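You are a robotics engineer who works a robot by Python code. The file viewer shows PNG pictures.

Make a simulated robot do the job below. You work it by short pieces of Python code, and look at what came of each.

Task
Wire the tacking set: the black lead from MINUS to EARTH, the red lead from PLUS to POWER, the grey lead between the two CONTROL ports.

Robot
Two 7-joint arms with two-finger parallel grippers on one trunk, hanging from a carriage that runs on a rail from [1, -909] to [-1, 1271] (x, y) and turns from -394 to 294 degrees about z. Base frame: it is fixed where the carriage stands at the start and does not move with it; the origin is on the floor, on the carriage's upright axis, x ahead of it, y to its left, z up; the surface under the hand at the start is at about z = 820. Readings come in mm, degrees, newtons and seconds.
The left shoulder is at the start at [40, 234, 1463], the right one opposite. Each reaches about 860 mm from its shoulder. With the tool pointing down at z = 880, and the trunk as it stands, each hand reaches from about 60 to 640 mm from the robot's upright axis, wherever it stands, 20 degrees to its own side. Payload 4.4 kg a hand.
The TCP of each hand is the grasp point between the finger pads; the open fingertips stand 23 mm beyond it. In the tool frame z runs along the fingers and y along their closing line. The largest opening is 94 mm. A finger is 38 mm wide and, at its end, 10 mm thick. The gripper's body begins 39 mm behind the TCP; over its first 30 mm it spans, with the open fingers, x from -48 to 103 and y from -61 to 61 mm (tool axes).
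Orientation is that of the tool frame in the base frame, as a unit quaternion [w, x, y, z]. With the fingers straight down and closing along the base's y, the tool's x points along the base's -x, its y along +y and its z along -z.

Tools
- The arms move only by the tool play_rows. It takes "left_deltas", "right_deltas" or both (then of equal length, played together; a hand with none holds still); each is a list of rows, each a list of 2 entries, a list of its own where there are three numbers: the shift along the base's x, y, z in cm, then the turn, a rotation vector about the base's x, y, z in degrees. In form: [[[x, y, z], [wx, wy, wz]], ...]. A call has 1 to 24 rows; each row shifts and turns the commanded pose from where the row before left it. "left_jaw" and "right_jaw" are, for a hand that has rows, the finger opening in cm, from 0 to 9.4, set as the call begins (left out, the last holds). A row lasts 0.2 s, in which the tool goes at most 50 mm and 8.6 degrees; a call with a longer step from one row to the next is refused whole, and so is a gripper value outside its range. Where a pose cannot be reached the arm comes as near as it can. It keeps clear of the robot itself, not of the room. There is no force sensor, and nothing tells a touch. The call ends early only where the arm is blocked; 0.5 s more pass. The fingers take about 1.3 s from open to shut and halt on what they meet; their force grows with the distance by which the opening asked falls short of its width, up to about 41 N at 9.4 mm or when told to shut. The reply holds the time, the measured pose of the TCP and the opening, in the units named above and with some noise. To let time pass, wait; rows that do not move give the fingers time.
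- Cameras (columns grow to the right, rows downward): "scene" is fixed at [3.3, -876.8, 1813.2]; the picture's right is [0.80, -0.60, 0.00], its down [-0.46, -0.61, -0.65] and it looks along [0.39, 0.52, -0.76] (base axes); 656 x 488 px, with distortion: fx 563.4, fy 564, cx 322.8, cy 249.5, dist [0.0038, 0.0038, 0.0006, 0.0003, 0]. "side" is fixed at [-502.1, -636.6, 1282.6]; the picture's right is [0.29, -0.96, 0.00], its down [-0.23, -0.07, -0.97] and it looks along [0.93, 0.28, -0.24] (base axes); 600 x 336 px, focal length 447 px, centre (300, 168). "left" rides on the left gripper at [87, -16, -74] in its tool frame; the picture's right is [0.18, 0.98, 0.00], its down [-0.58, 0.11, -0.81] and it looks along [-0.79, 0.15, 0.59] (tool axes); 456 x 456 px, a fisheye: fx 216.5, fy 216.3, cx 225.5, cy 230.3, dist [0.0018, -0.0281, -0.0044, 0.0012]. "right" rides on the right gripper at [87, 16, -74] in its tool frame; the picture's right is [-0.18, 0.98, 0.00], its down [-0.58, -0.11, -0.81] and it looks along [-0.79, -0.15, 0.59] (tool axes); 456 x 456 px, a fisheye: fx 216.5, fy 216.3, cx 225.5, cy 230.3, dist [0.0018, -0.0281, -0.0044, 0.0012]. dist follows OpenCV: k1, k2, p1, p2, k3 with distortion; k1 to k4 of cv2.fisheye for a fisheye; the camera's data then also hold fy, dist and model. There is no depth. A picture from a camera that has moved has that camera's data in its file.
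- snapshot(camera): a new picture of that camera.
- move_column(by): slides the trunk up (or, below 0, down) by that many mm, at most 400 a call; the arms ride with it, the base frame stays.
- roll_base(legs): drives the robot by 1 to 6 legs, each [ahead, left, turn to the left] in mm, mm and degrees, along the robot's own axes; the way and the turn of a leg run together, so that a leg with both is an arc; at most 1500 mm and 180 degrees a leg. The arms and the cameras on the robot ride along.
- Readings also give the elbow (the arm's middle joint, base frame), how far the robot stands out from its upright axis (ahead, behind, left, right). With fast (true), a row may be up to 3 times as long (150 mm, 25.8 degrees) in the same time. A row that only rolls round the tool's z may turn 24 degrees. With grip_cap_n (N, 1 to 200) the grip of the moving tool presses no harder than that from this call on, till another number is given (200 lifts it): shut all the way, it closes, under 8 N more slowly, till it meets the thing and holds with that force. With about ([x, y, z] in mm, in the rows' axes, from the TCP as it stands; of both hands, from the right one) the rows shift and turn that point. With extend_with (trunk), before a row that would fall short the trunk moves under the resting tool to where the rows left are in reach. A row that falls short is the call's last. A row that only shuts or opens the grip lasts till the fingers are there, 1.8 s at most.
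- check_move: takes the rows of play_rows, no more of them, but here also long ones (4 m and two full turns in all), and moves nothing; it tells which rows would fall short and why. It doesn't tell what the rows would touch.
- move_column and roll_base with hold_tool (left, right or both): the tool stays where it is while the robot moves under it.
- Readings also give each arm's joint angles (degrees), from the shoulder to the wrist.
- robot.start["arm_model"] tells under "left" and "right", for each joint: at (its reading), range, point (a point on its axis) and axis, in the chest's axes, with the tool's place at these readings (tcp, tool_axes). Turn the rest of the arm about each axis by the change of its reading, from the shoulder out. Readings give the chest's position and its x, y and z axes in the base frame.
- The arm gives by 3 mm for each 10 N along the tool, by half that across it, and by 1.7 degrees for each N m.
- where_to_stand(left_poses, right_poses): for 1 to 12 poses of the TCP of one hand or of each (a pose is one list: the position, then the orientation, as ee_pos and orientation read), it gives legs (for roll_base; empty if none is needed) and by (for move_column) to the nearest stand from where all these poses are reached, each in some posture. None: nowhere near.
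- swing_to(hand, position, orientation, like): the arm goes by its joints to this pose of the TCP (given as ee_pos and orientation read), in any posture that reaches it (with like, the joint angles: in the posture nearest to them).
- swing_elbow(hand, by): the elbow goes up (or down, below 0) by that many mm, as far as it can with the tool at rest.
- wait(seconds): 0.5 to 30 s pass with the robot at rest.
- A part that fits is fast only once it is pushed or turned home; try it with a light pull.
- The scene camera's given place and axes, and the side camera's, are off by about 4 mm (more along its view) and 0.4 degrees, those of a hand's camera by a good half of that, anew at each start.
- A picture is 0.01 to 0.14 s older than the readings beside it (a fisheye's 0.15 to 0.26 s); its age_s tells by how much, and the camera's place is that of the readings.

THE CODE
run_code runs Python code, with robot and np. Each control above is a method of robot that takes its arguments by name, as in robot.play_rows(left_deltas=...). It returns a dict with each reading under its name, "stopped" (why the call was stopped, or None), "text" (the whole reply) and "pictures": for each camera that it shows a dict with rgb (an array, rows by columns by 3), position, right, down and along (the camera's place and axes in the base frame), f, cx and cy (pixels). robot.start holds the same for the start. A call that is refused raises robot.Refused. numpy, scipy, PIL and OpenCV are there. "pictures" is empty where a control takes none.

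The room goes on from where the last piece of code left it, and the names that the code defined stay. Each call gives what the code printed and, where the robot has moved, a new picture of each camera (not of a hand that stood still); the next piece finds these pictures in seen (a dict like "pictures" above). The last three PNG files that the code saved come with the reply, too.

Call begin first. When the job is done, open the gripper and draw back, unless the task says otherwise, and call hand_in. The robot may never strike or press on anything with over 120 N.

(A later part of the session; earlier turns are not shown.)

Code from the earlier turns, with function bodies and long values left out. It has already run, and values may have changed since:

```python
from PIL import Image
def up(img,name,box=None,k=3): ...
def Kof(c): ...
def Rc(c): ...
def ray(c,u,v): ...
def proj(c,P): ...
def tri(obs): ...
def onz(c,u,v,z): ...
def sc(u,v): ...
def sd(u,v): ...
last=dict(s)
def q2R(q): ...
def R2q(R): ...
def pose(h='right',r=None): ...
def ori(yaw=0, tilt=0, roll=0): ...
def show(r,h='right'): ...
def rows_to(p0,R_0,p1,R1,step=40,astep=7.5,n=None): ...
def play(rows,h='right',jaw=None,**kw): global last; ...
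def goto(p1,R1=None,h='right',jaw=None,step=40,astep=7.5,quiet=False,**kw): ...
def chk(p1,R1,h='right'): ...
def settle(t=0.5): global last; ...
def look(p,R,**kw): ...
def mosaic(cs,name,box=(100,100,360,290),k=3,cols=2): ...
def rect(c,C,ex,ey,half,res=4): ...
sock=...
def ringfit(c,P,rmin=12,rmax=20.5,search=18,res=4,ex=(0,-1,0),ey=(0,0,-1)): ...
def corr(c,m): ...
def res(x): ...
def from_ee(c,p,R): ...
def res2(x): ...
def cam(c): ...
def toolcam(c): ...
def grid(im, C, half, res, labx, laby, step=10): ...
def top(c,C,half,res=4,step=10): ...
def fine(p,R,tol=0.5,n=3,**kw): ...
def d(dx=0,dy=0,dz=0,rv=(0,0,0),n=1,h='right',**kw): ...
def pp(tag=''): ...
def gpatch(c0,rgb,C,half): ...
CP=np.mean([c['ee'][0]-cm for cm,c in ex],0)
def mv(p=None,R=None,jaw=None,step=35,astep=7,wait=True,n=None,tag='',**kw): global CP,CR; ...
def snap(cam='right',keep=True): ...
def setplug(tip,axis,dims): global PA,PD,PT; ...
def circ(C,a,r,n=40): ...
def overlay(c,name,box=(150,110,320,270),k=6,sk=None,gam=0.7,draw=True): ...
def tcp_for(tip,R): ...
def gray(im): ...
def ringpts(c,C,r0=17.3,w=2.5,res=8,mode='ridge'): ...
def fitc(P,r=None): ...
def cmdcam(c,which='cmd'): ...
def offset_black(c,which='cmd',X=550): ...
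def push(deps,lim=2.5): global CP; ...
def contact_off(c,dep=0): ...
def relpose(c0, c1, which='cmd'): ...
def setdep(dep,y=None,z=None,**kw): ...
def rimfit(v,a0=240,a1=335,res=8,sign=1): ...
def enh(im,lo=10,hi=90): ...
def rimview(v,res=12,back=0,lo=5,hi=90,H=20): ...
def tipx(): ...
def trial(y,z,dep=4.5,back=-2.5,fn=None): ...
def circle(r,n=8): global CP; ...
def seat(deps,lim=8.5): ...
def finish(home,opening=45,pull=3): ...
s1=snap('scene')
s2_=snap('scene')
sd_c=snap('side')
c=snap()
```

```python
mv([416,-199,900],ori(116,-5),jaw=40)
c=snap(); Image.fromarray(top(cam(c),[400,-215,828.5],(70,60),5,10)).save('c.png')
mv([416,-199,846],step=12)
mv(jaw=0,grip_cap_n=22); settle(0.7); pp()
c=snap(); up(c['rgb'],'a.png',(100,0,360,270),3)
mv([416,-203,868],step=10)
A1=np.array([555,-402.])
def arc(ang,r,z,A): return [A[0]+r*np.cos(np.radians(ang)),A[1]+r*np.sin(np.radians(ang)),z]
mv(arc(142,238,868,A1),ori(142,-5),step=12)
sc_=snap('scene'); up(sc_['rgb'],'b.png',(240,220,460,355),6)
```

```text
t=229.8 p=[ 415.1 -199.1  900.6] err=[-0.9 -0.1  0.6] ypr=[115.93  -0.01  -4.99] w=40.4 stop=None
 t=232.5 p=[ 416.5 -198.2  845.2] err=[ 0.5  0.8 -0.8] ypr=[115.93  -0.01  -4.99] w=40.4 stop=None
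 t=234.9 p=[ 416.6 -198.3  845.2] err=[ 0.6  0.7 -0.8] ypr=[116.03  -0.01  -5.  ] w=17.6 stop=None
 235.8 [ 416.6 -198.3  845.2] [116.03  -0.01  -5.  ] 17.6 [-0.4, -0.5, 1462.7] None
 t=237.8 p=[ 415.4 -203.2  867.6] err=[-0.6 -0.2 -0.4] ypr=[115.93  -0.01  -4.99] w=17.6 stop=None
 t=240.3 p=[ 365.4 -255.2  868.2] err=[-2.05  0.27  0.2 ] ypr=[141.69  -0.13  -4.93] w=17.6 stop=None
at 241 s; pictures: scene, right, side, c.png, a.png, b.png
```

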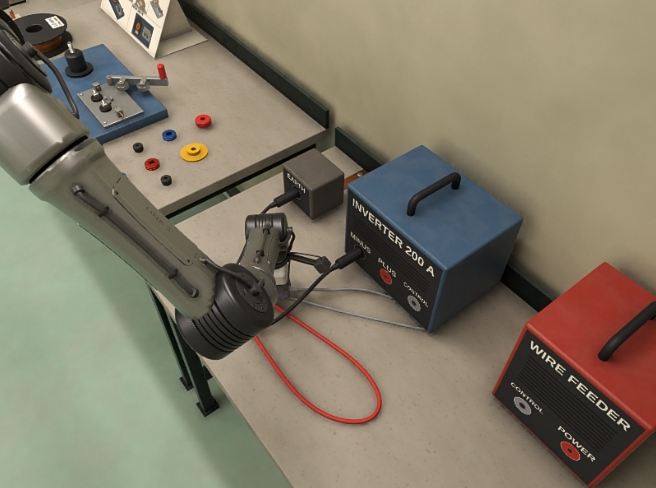

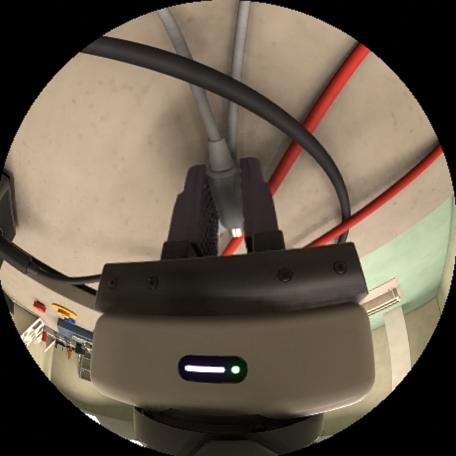

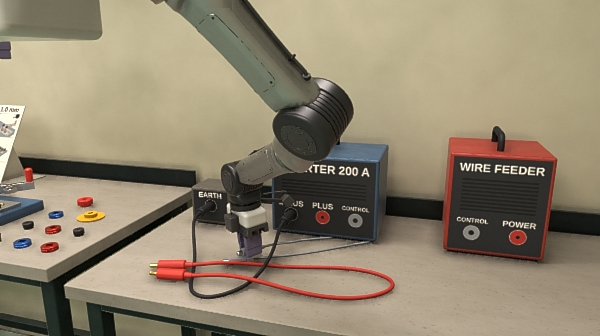

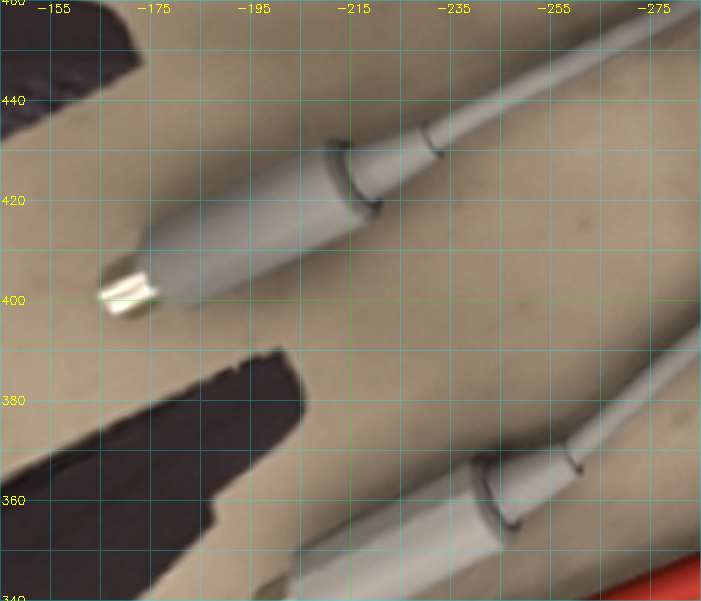

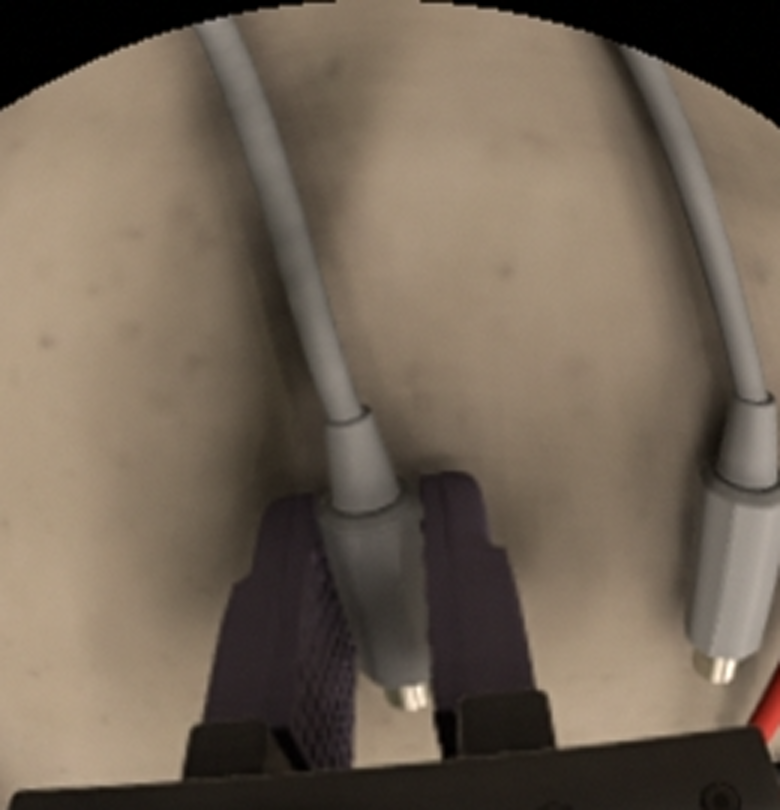

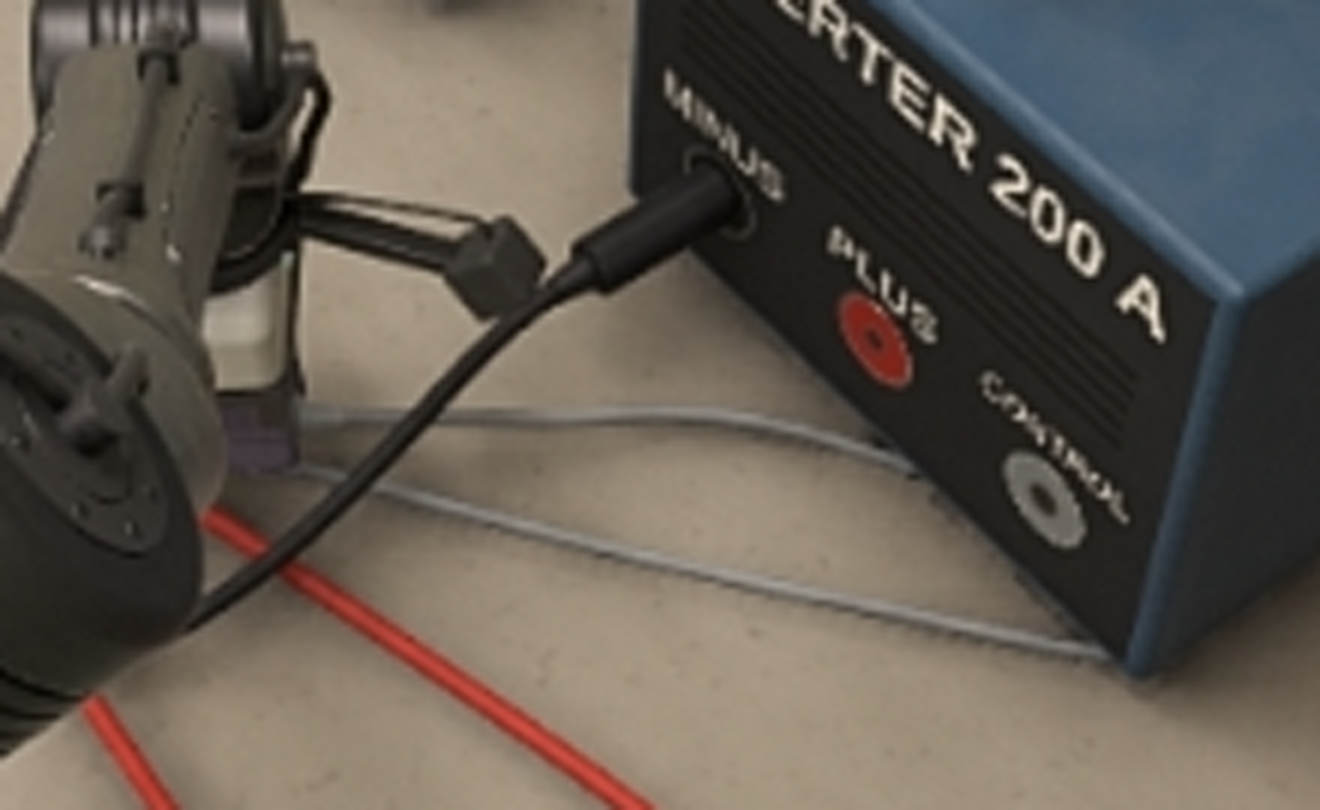

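```python
u=np.array([np.cos(np.radians(142)),np.sin(np.radians(142)),0])
shots=[]
for i in range(8):
    mv(CP+u*4,step=2,tag=f'{i}')
    lag=-(pose()[0]-CP)@u; print('   lag',round(lag,1))
    shots.append(snap('scene'))
    if last['stopped'] or lag>11: break
c=snap(); up(c['rgb'],'a.png',(100,0,360,270),3)
mosaic([shots[0],shots[-1]],'b.png',(270,250,450,345),5)
```

```text
0 t=244.6 p=[ 363.7 -254.   868.1] err=[-0.6  -0.99  0.1 ] ypr=[141.69  -0.13  -4.93] w=17.6 stop=None
   lag 0.1
1 t=246.5 p=[ 361.6 -252.4  868.6] err=[ 0.45 -1.85  0.6 ] ypr=[141.42   0.03  -5.11] w=17.6 stop=None
   lag 1.5
2 t=248.1 p=[ 359.9 -251.1  868.8] err=[ 1.9  -3.02  0.8 ] ypr=[141.43  -0.04  -5.33] w=17.6 stop=None
   lag 3.4
3 t=250.0 p=[ 359.1 -251.9  868. ] err=[ 4.25 -6.28  0.  ] ypr=[141.68   0.04  -5.47] w=17.6 stop=None
   lag 7.2
4 t=251.7 p=[ 359.6 -250.5  868.2] err=[ 7.91 -7.34  0.2 ] ypr=[141.64   0.07  -5.73] w=17.6 stop=None
   lag 10.7
5 t=253.3 p=[ 357.6 -250.4  869.2] err=[ 9.06 -9.7   1.2 ] ypr=[141.78   0.07  -6.09] w=17.6 stop=None
   lag 13.1
at 253 s; pictures: scene, right, side, a.png, b.png
```

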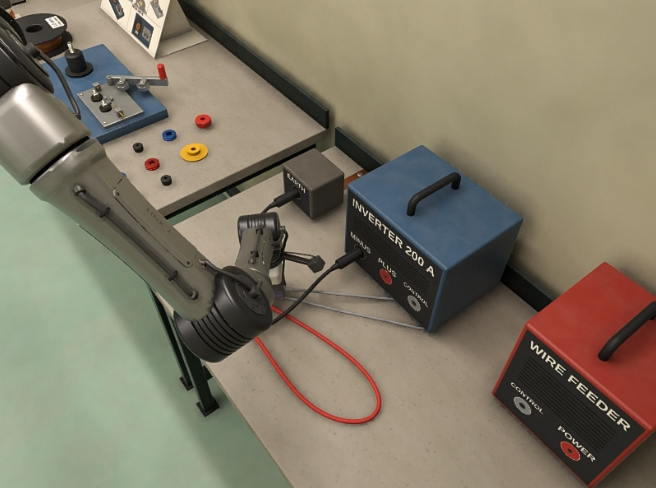

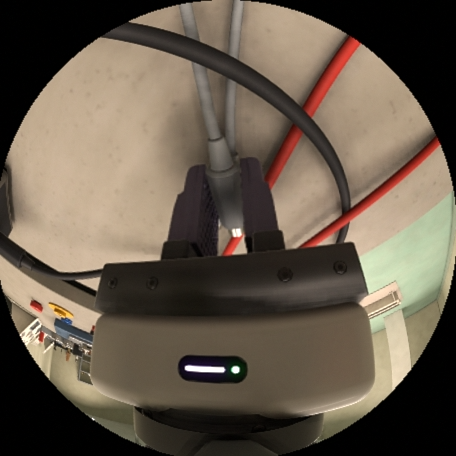

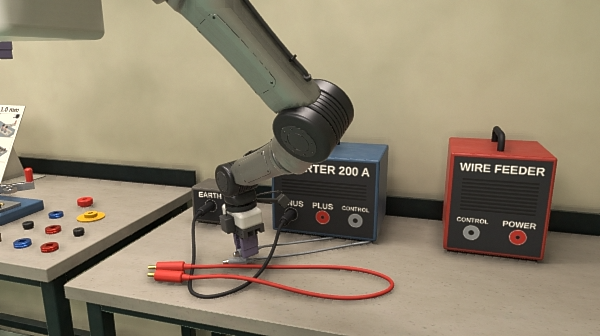

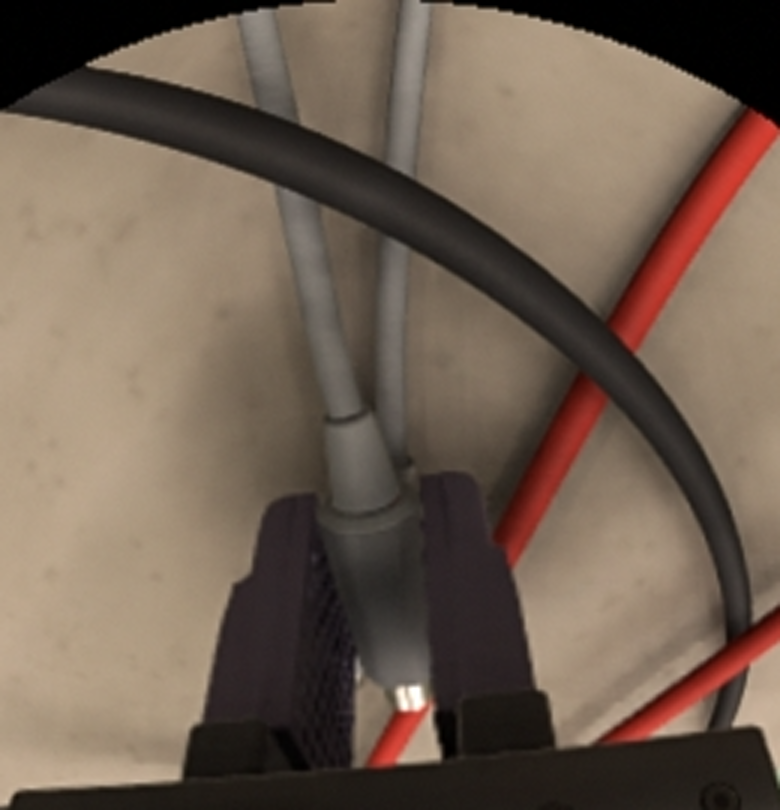

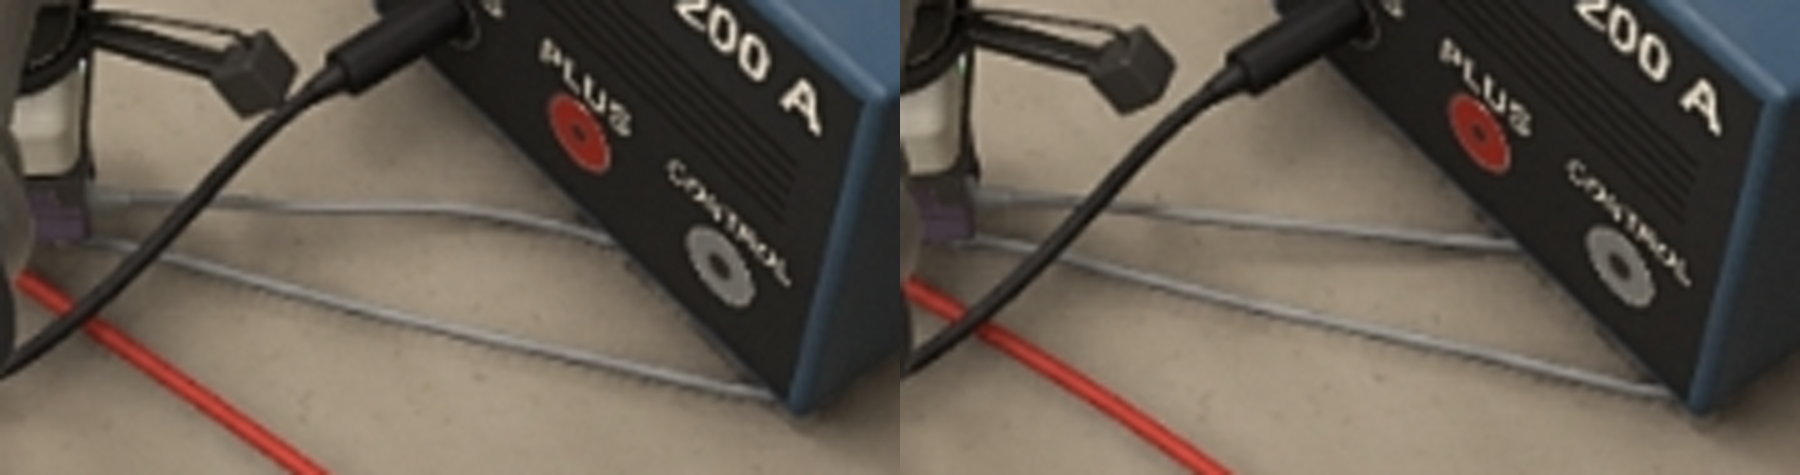

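```python
c0=snap()
for i in range(3):
    settle(3); c=snap(); print(last['time'],pose()[0],-(pose()[0]-CP)@u)
sc_=snap('scene'); mosaic([shots[-1],sc_],'b.png',(270,250,450,345),5); mosaic([c0,c],'a.png',(100,0,360,270),3)
```

```text
256.3 [ 357.6 -250.4  869.2] 13.112397578663424
259.3 [ 357.6 -250.4  869.2] 13.112397578663424
262.3 [ 357.6 -250.4  869.2] 13.112397578663424
at 262 s; pictures: scene, side, b.png, a.png
```

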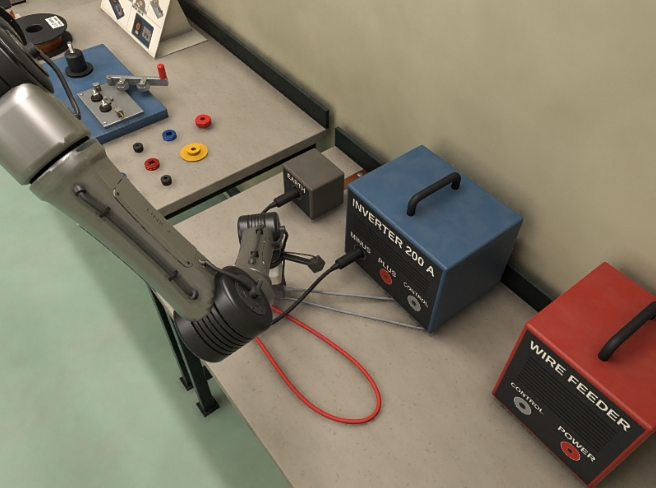

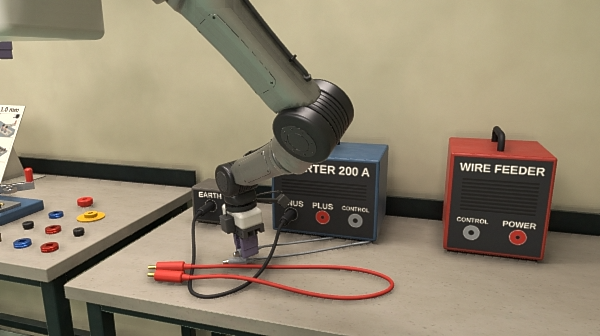

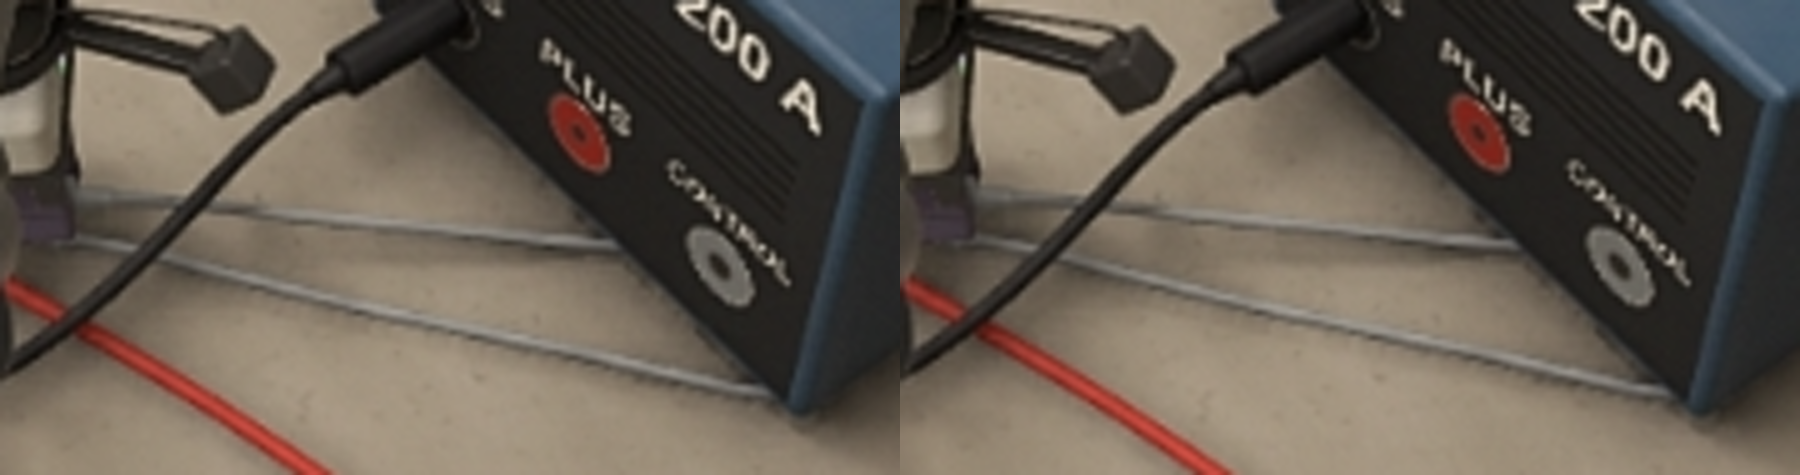

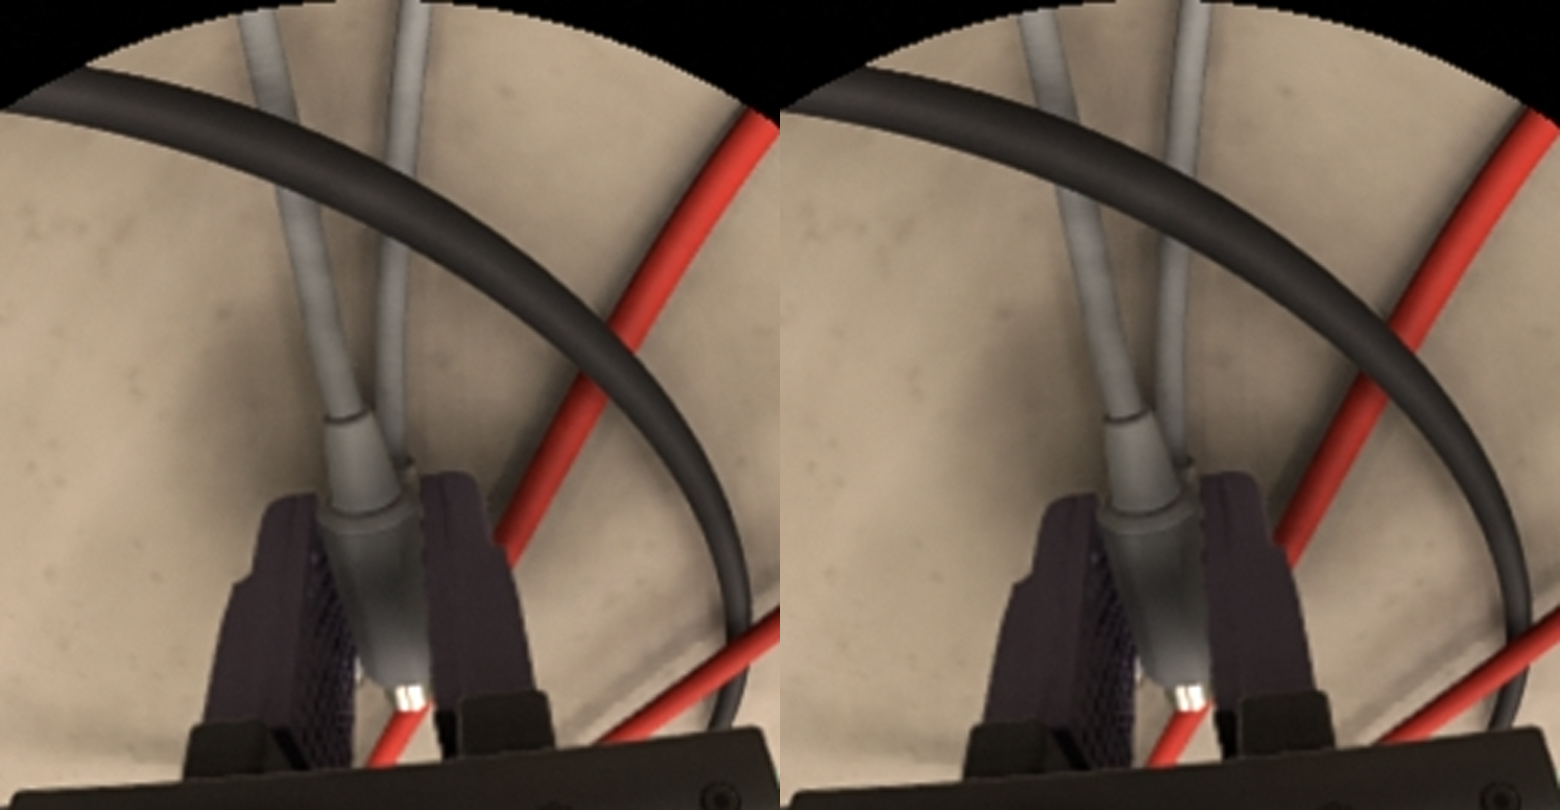

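```python
mv(CP-u*18,step=5)
mv(arc(124,243,866,A1),ori(124,-5),step=12)
mv(arc(124,245,846,A1),step=8)
mv(jaw=36,grip_cap_n=200); settle(.5)
mv(CP+[0,0,70],step=20)
c1=snap()
mv([430,-340,960],ori(100,0))
c2=snap()
mv([440,-340,1000],ori(0,0))
c3=snap()
Image.fromarray(top(cam(c2),[430,-350,822.5],(160,125),4,10)).save('a.png')
Image.fromarray(top(cam(c3),[430,-350,822.5],(160,125),4,10)).save('b.png')
```

```text
t=264.2 p=[ 362.  -252.7  870. ] err=[-0.73 -0.92  2.  ] ypr=[142.04   0.03  -4.86] w=17.6 stop=None
 t=266.6 p=[ 418.6 -200.5  865. ] err=[-0.52  0.04 -1.  ] ypr=[124.    -0.07  -5.02] w=17.6 stop=None
 t=268.2 p=[ 416.5 -198.8  847. ] err=[-1.5   0.09  1.  ] ypr=[124.    -0.07  -5.02] w=17.6 stop=None
 t=269.5 p=[ 416.5 -198.7  847. ] err=[-1.5   0.19  1.  ] ypr=[124.    -0.07  -5.02] w=35.8 stop=None
 t=271.7 p=[ 417.6 -199.9  914.7] err=[-0.4  -1.01 -1.3 ] ypr=[124.    -0.07  -5.02] w=35.8 stop=None
 t=273.6 p=[ 429.8 -339.6  961.8] err=[-0.2  0.4  1.8] ypr=[99.82  0.01 -0.16] w=35.8 stop=None
 t=277.5 p=[ 439.  -341.  1001.4] err=[-1.  -1.   1.4] ypr=[-0.34  0.    0.11] w=35.8 stop=None
at 277 s; pictures: scene, right, side, a.png, b.png
```

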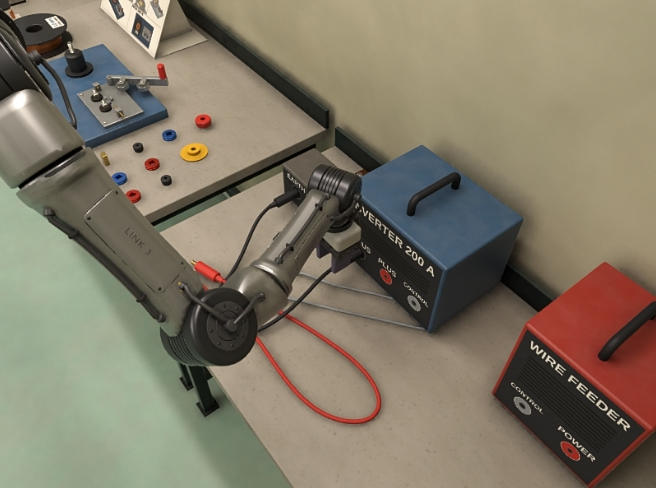

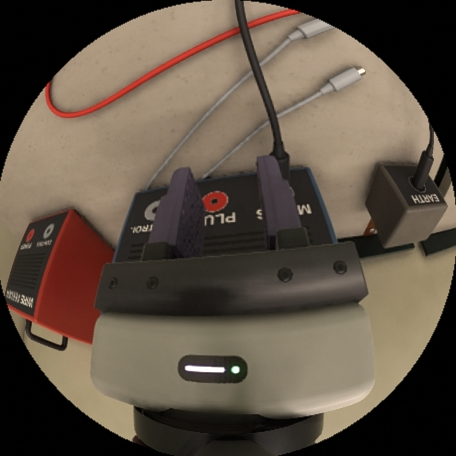

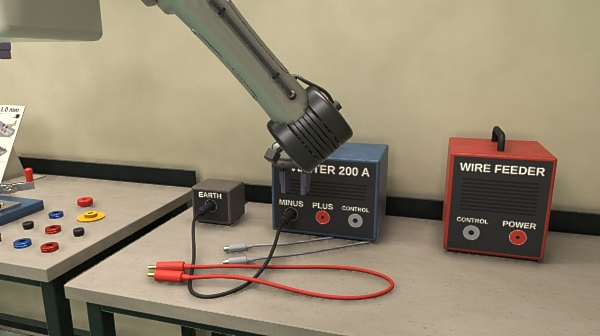

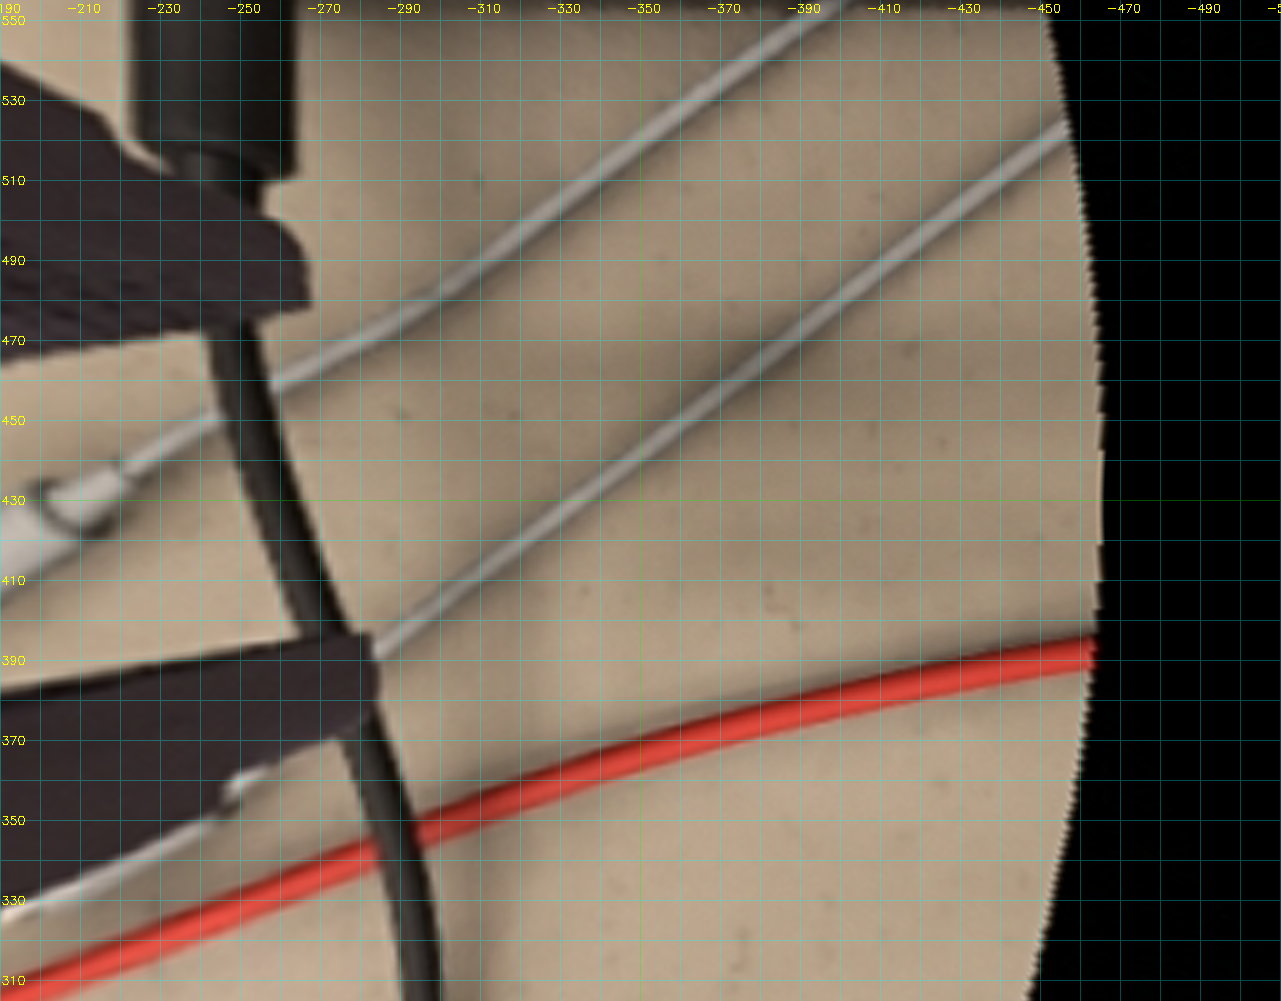

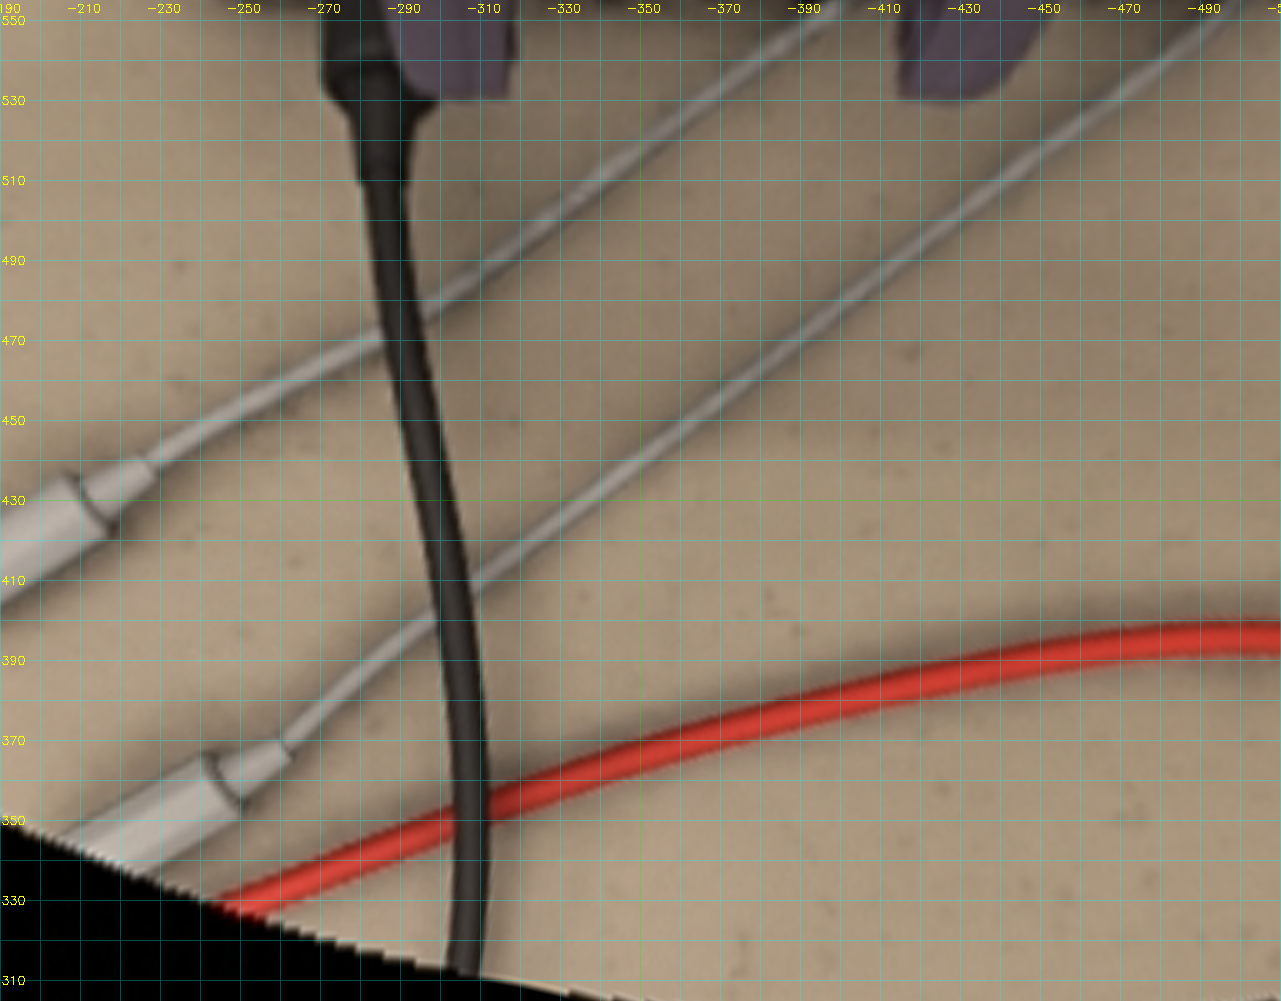

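```python
mv([400,-330,1020],ori(0,0),jaw=40)
p_before,R_before=pose()
last=robot.roll_base(legs=[[0,-300,0]]); print(last['text'])
settle(1); CP,CR=pose(); show(last)
```

```text
t=278.8 p=[ 399.5 -332.2 1021.2] err=[-0.5 -2.2  1.2] ypr=[-0.34  0.    0.11] w=39.8 stop=None
time: 281.1
left_ee_pos: [327.8, 97.1, 1298.8]
left_orientation: [0.0, -0.001, 1.0, -0.001]
left_grip_width: 94.1
left_joint angles: [63.9, 88.8, -63.8, 134.5, 89.8, -90.5, 45.6]
left_elbow: [75.6, 307.7, 1456.4]
right_ee_pos: [399.7, -632.8, 1020.8]
right_orientation: [0.001, 0.002, 1.0, 0.0]
right_grip_width: 39.8
right_joint angles: [7.5, 41.9, -24.4, 107.7, 41.2, -94.4, 30.2]
right_elbow: [108.0, -777.1, 1181.0]
trunk travel left (down, up): [-599.0, 171.0]
robot x, y, heading: [1.7, -300.7, 0.2]
stands out: [452.0, 94.0, 679.0, 559.0]
chest position: [-0.1, -301.9, 1461.8]
chest axes: [[1.0, 0.0022, 0.0], [-0.0022, 1.0, -0.0001], [0.0, 0.0001, 1.0]]
t=282.1 right p=[ 399.8 -633.2 1020.8] yaw/roll/tilt=-0.2,0.0,0.1 w=39.8 stopped=None j=[7.5, 41.9, -24.4, 107.7, 41.2, -94.4, 30.2]
at 282 s; pictures: scene, right, left, side
```

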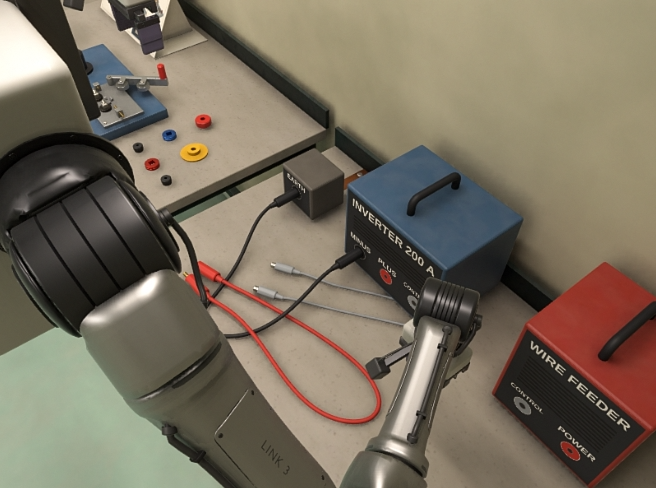

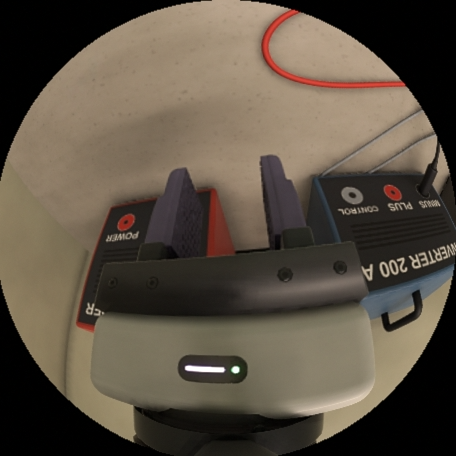

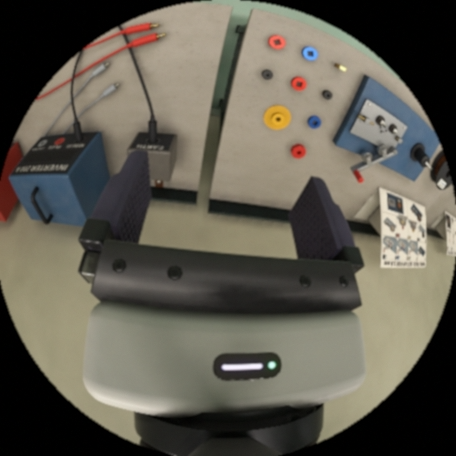

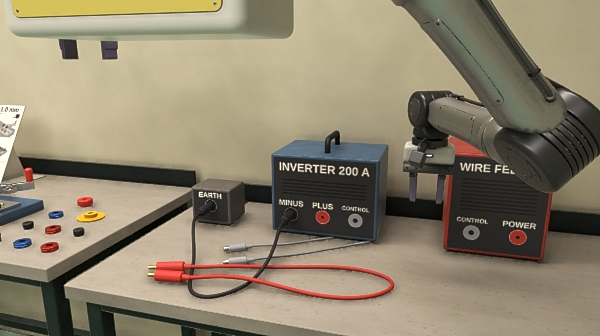

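```python
mv([430,-790,930],ori(0,25),jaw=94); f1=snap()
mv([420,-860,1000],ori(0,10)); f2=snap()
mv([330,-850,1100],ori(0,0)); f3=snap()
mv([410,-690,950],ori(-20,20)); f4=snap()
mv([380,-585,920],ori(0,0),jaw=30); f5=snap()
sock['ctlF']=np.array([550,-740,880.]); sock['power']=np.array([550,-840,880.])
for k in ('ctlF','power'):
    for v in (f1,f2,f4): print(k,ringfit(cam(v),sock[k],search=8))
Image.fromarray(top(cam(f3),[380,-850,820],(400,260),2,20)).save('a.png')
Image.fromarray(top(cam(f5),[330,-550,823.5],(80,80),4,10)).save('b.png')
mosaic([f1,f2,f3,f4],'c.png',(0,0,456,330),1.6)
```

```text
t=285.0 p=[ 429.3 -788.4  929.4] err=[-0.7  1.6 -0.6] ypr=[-0.05 -0.22 24.96] w=93.8 stop=None
 t=286.5 p=[ 420.8 -858.2 1000. ] err=[0.8 1.8 0. ] ypr=[ 0.02  0.23 10.21] w=93.8 stop=None
 t=288.3 p=[ 330.6 -847.3 1099.1] err=[ 0.6  2.7 -0.9] ypr=[-0.    0.   -0.11] w=93.8 stop=None
 t=290.8 p=[ 410.1 -686.5  951. ] err=[0.1 3.5 1. ] ypr=[-20.01  -0.08  20.12] w=93.8 stop=None
 t=292.8 p=[ 380.8 -581.9  920.6] err=[0.8 3.1 0.6] ypr=[ 0.23 -0.    0.34] w=30.4 stop=None
ctlF (array([ 550.  , -741.22,  880.  ]), array([284.43, 194.11]), np.float64(39.496376037597656))
ctlF (array([ 550.  , -737.55,  874.55]), array([328.59, 172.6 ]), np.float64(0.7821552157402039))
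ctlF (array([ 550.  , -741.29,  879.46]), array([242.51, 201.49]), np.float64(38.784942626953125))
power (array([ 550.  , -841.13,  879.76]), array([197.54, 204.09]), np.float64(34.46560287475586))
power (array([ 550.  , -840.83,  879.83]), array([255.67, 182.27]), np.float64(34.96486282348633))
power (array([ 550.  , -841.09,  879.62]), array([183.02, 218.23]), np.float64(32.17245101928711))
at 293 s; pictures: scene, right, side, a.png, b.png, c.png
```

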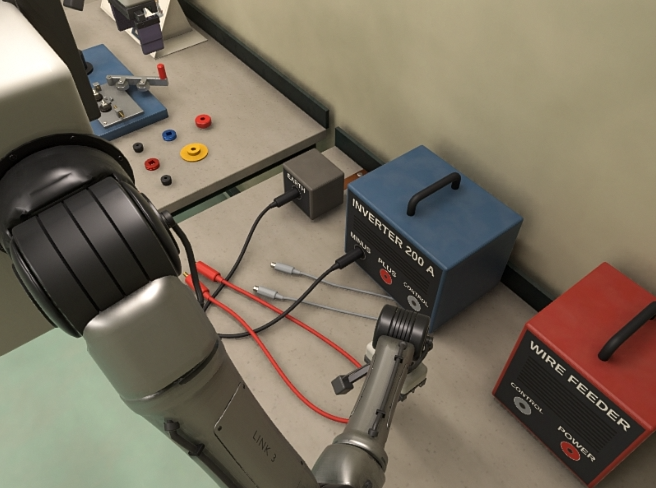

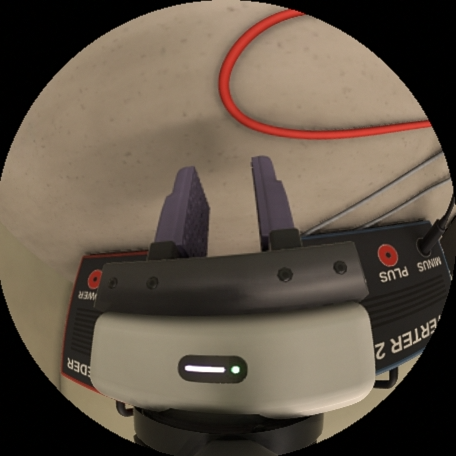

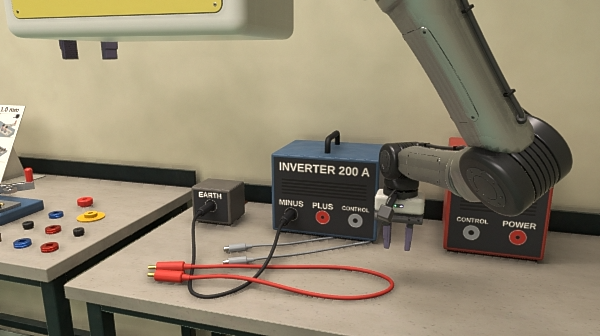

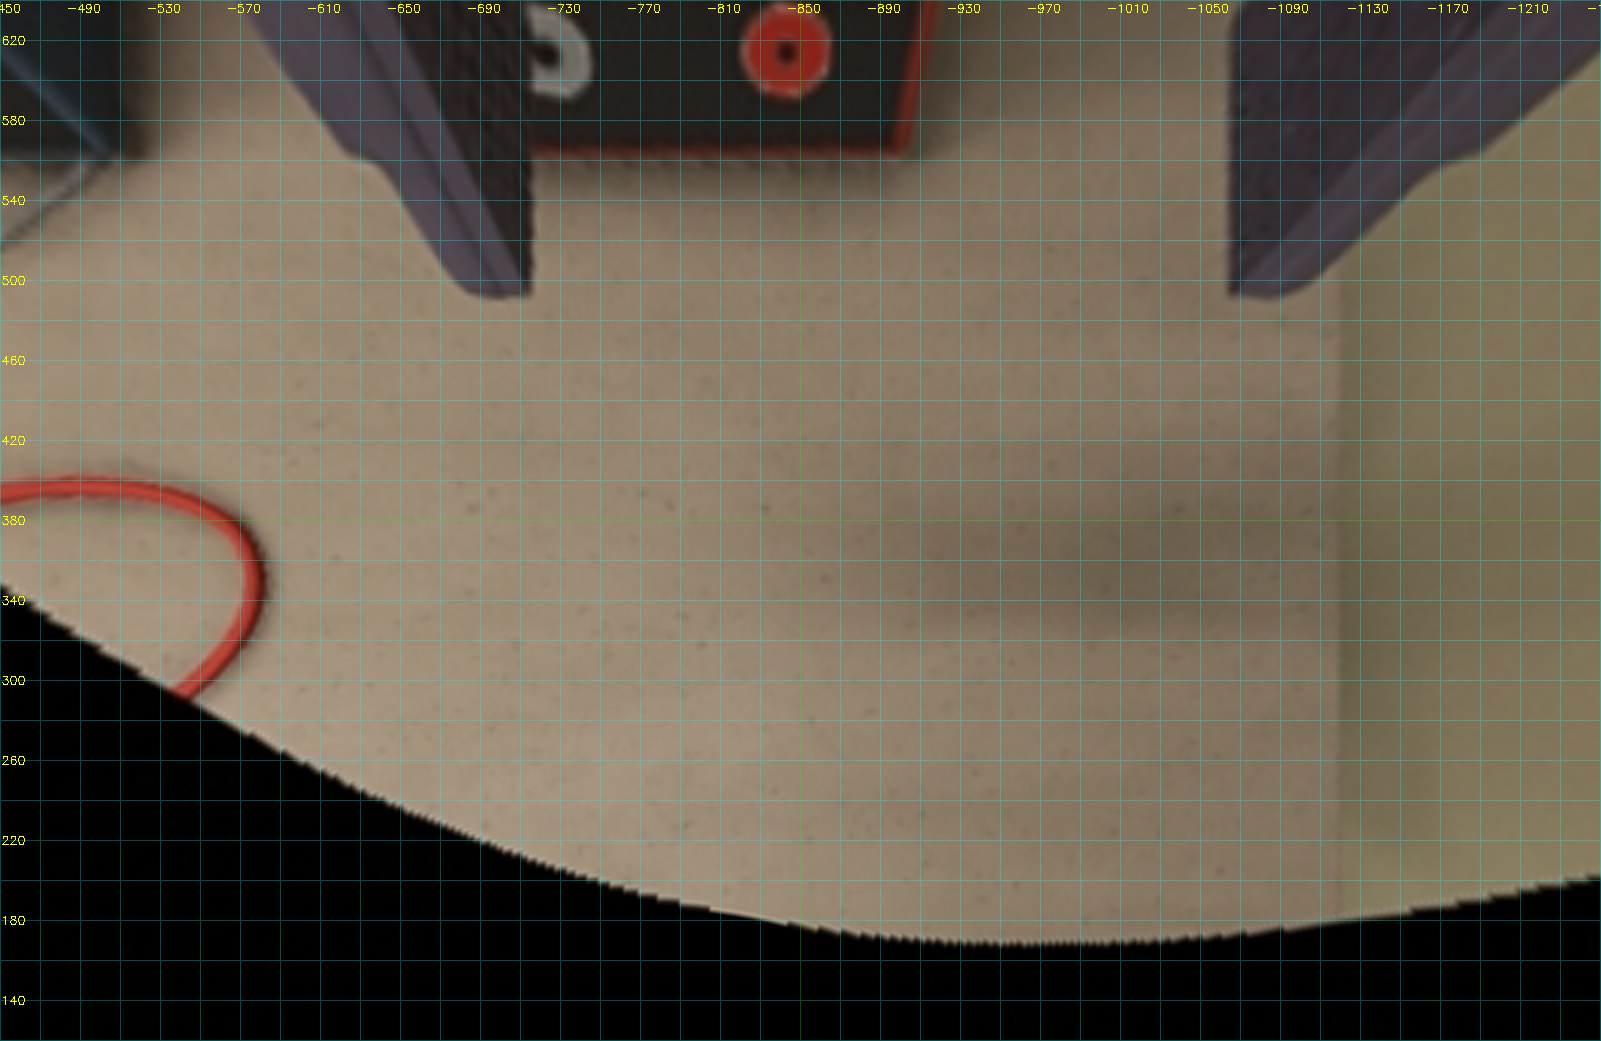

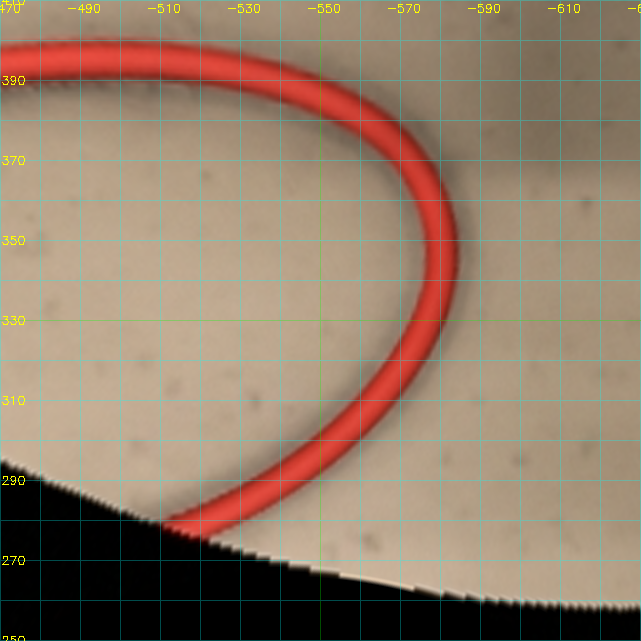

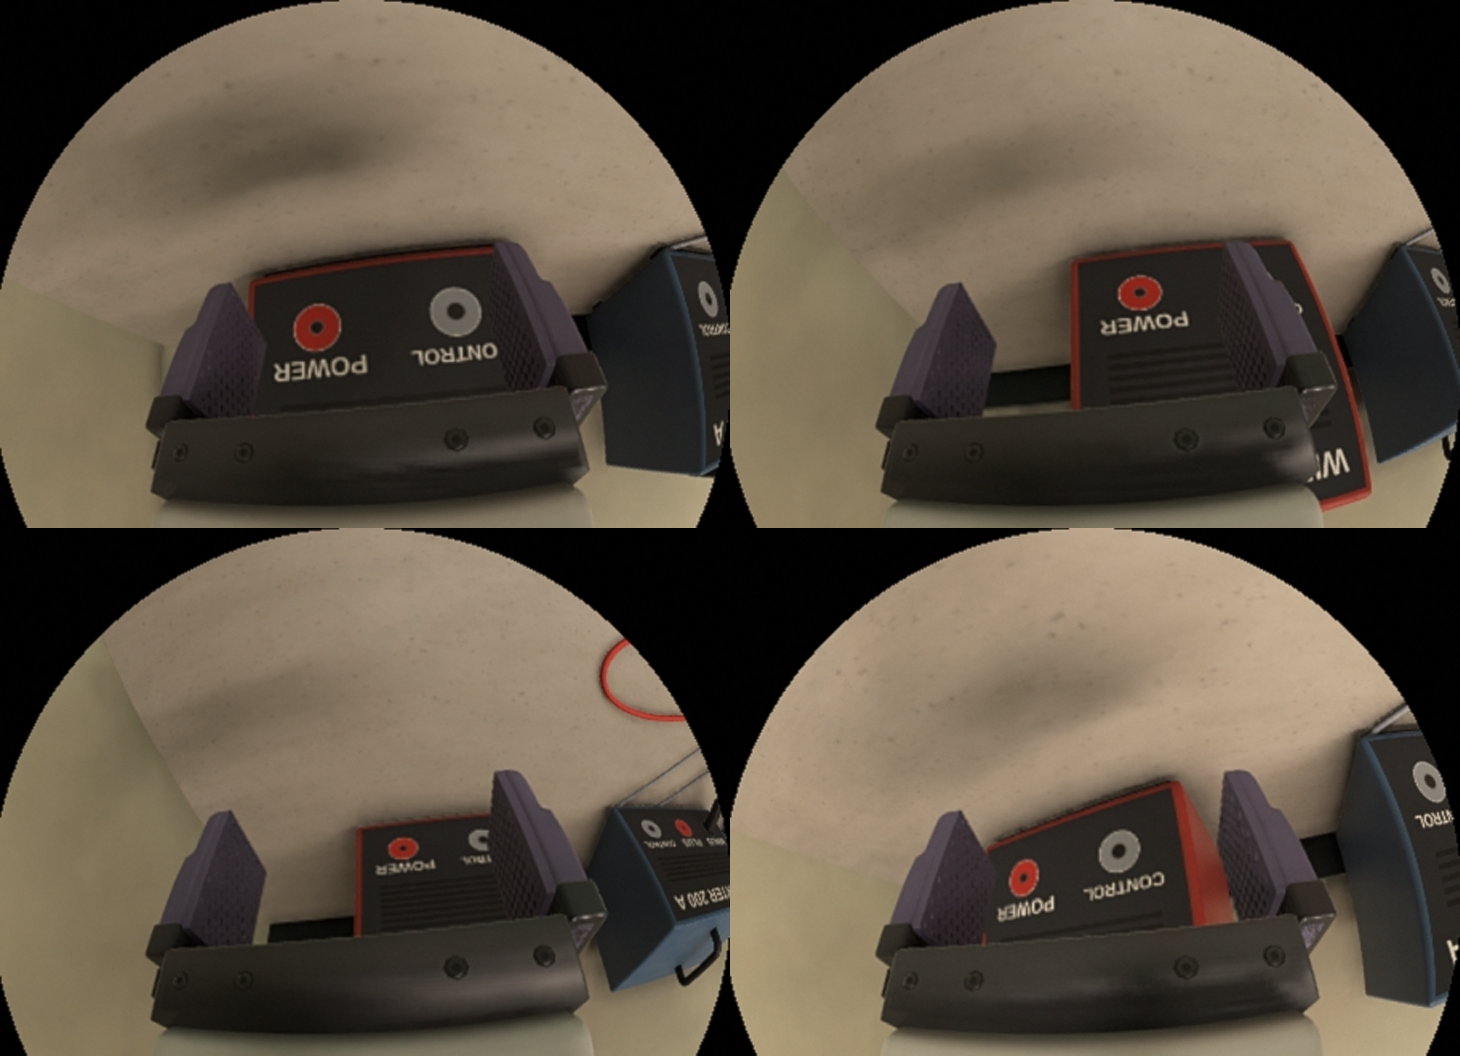

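```python
CP=CP+[0.4,2.4,0]
mv([347,-578.7,870],step=20,wait=False); mv([347,-578.7,844],step=8)
mv(jaw=0,grip_cap_n=20); settle(.5); pp()
mv([347,-585,850],step=5,wait=False)
mv([365,-740,850],step=14); print(last['right_elbow'])
sd_c=snap('side'); up(sd_c['rgb'],'a.png',(130,190,530,330),4)
```

```text
t=294.0 p=[ 348.1 -577.9  869. ] err=[ 1.1  0.8 -1. ] ypr=[ 0.11 -0.    0.34] w=30.4 stop=None
 t=295.7 p=[ 347.4 -578.7  843.2] err=[ 0.4  0.  -0.8] ypr=[ 0.23 -0.    0.34] w=30.4 stop=None
 t=297.8 p=[ 346.6 -577.4  843.4] err=[-0.4  1.3 -0.6] ypr=[ 0.34 -0.11 -0.  ] w=9.5 stop=None
 298.3 [ 346.5 -577.3  843.4] [ 0.34 -0.11 -0.  ] 9.5 [-0.4, -303.2, 1461.3] None
 t=299.0 p=[ 347.2 -583.5  849.5] err=[ 0.2  1.5 -0.5] ypr=[ 0.34 -0.11 -0.  ] w=9.6 stop=None
 t=302.6 p=[ 365.5 -738.3  849.9] err=[ 0.5  1.7 -0.1] ypr=[0.23 0.11 0.  ] w=9.4 stop=None
[85.4, -778.1, 1179.4]
at 303 s; pictures: scene, right, side, a.png
```

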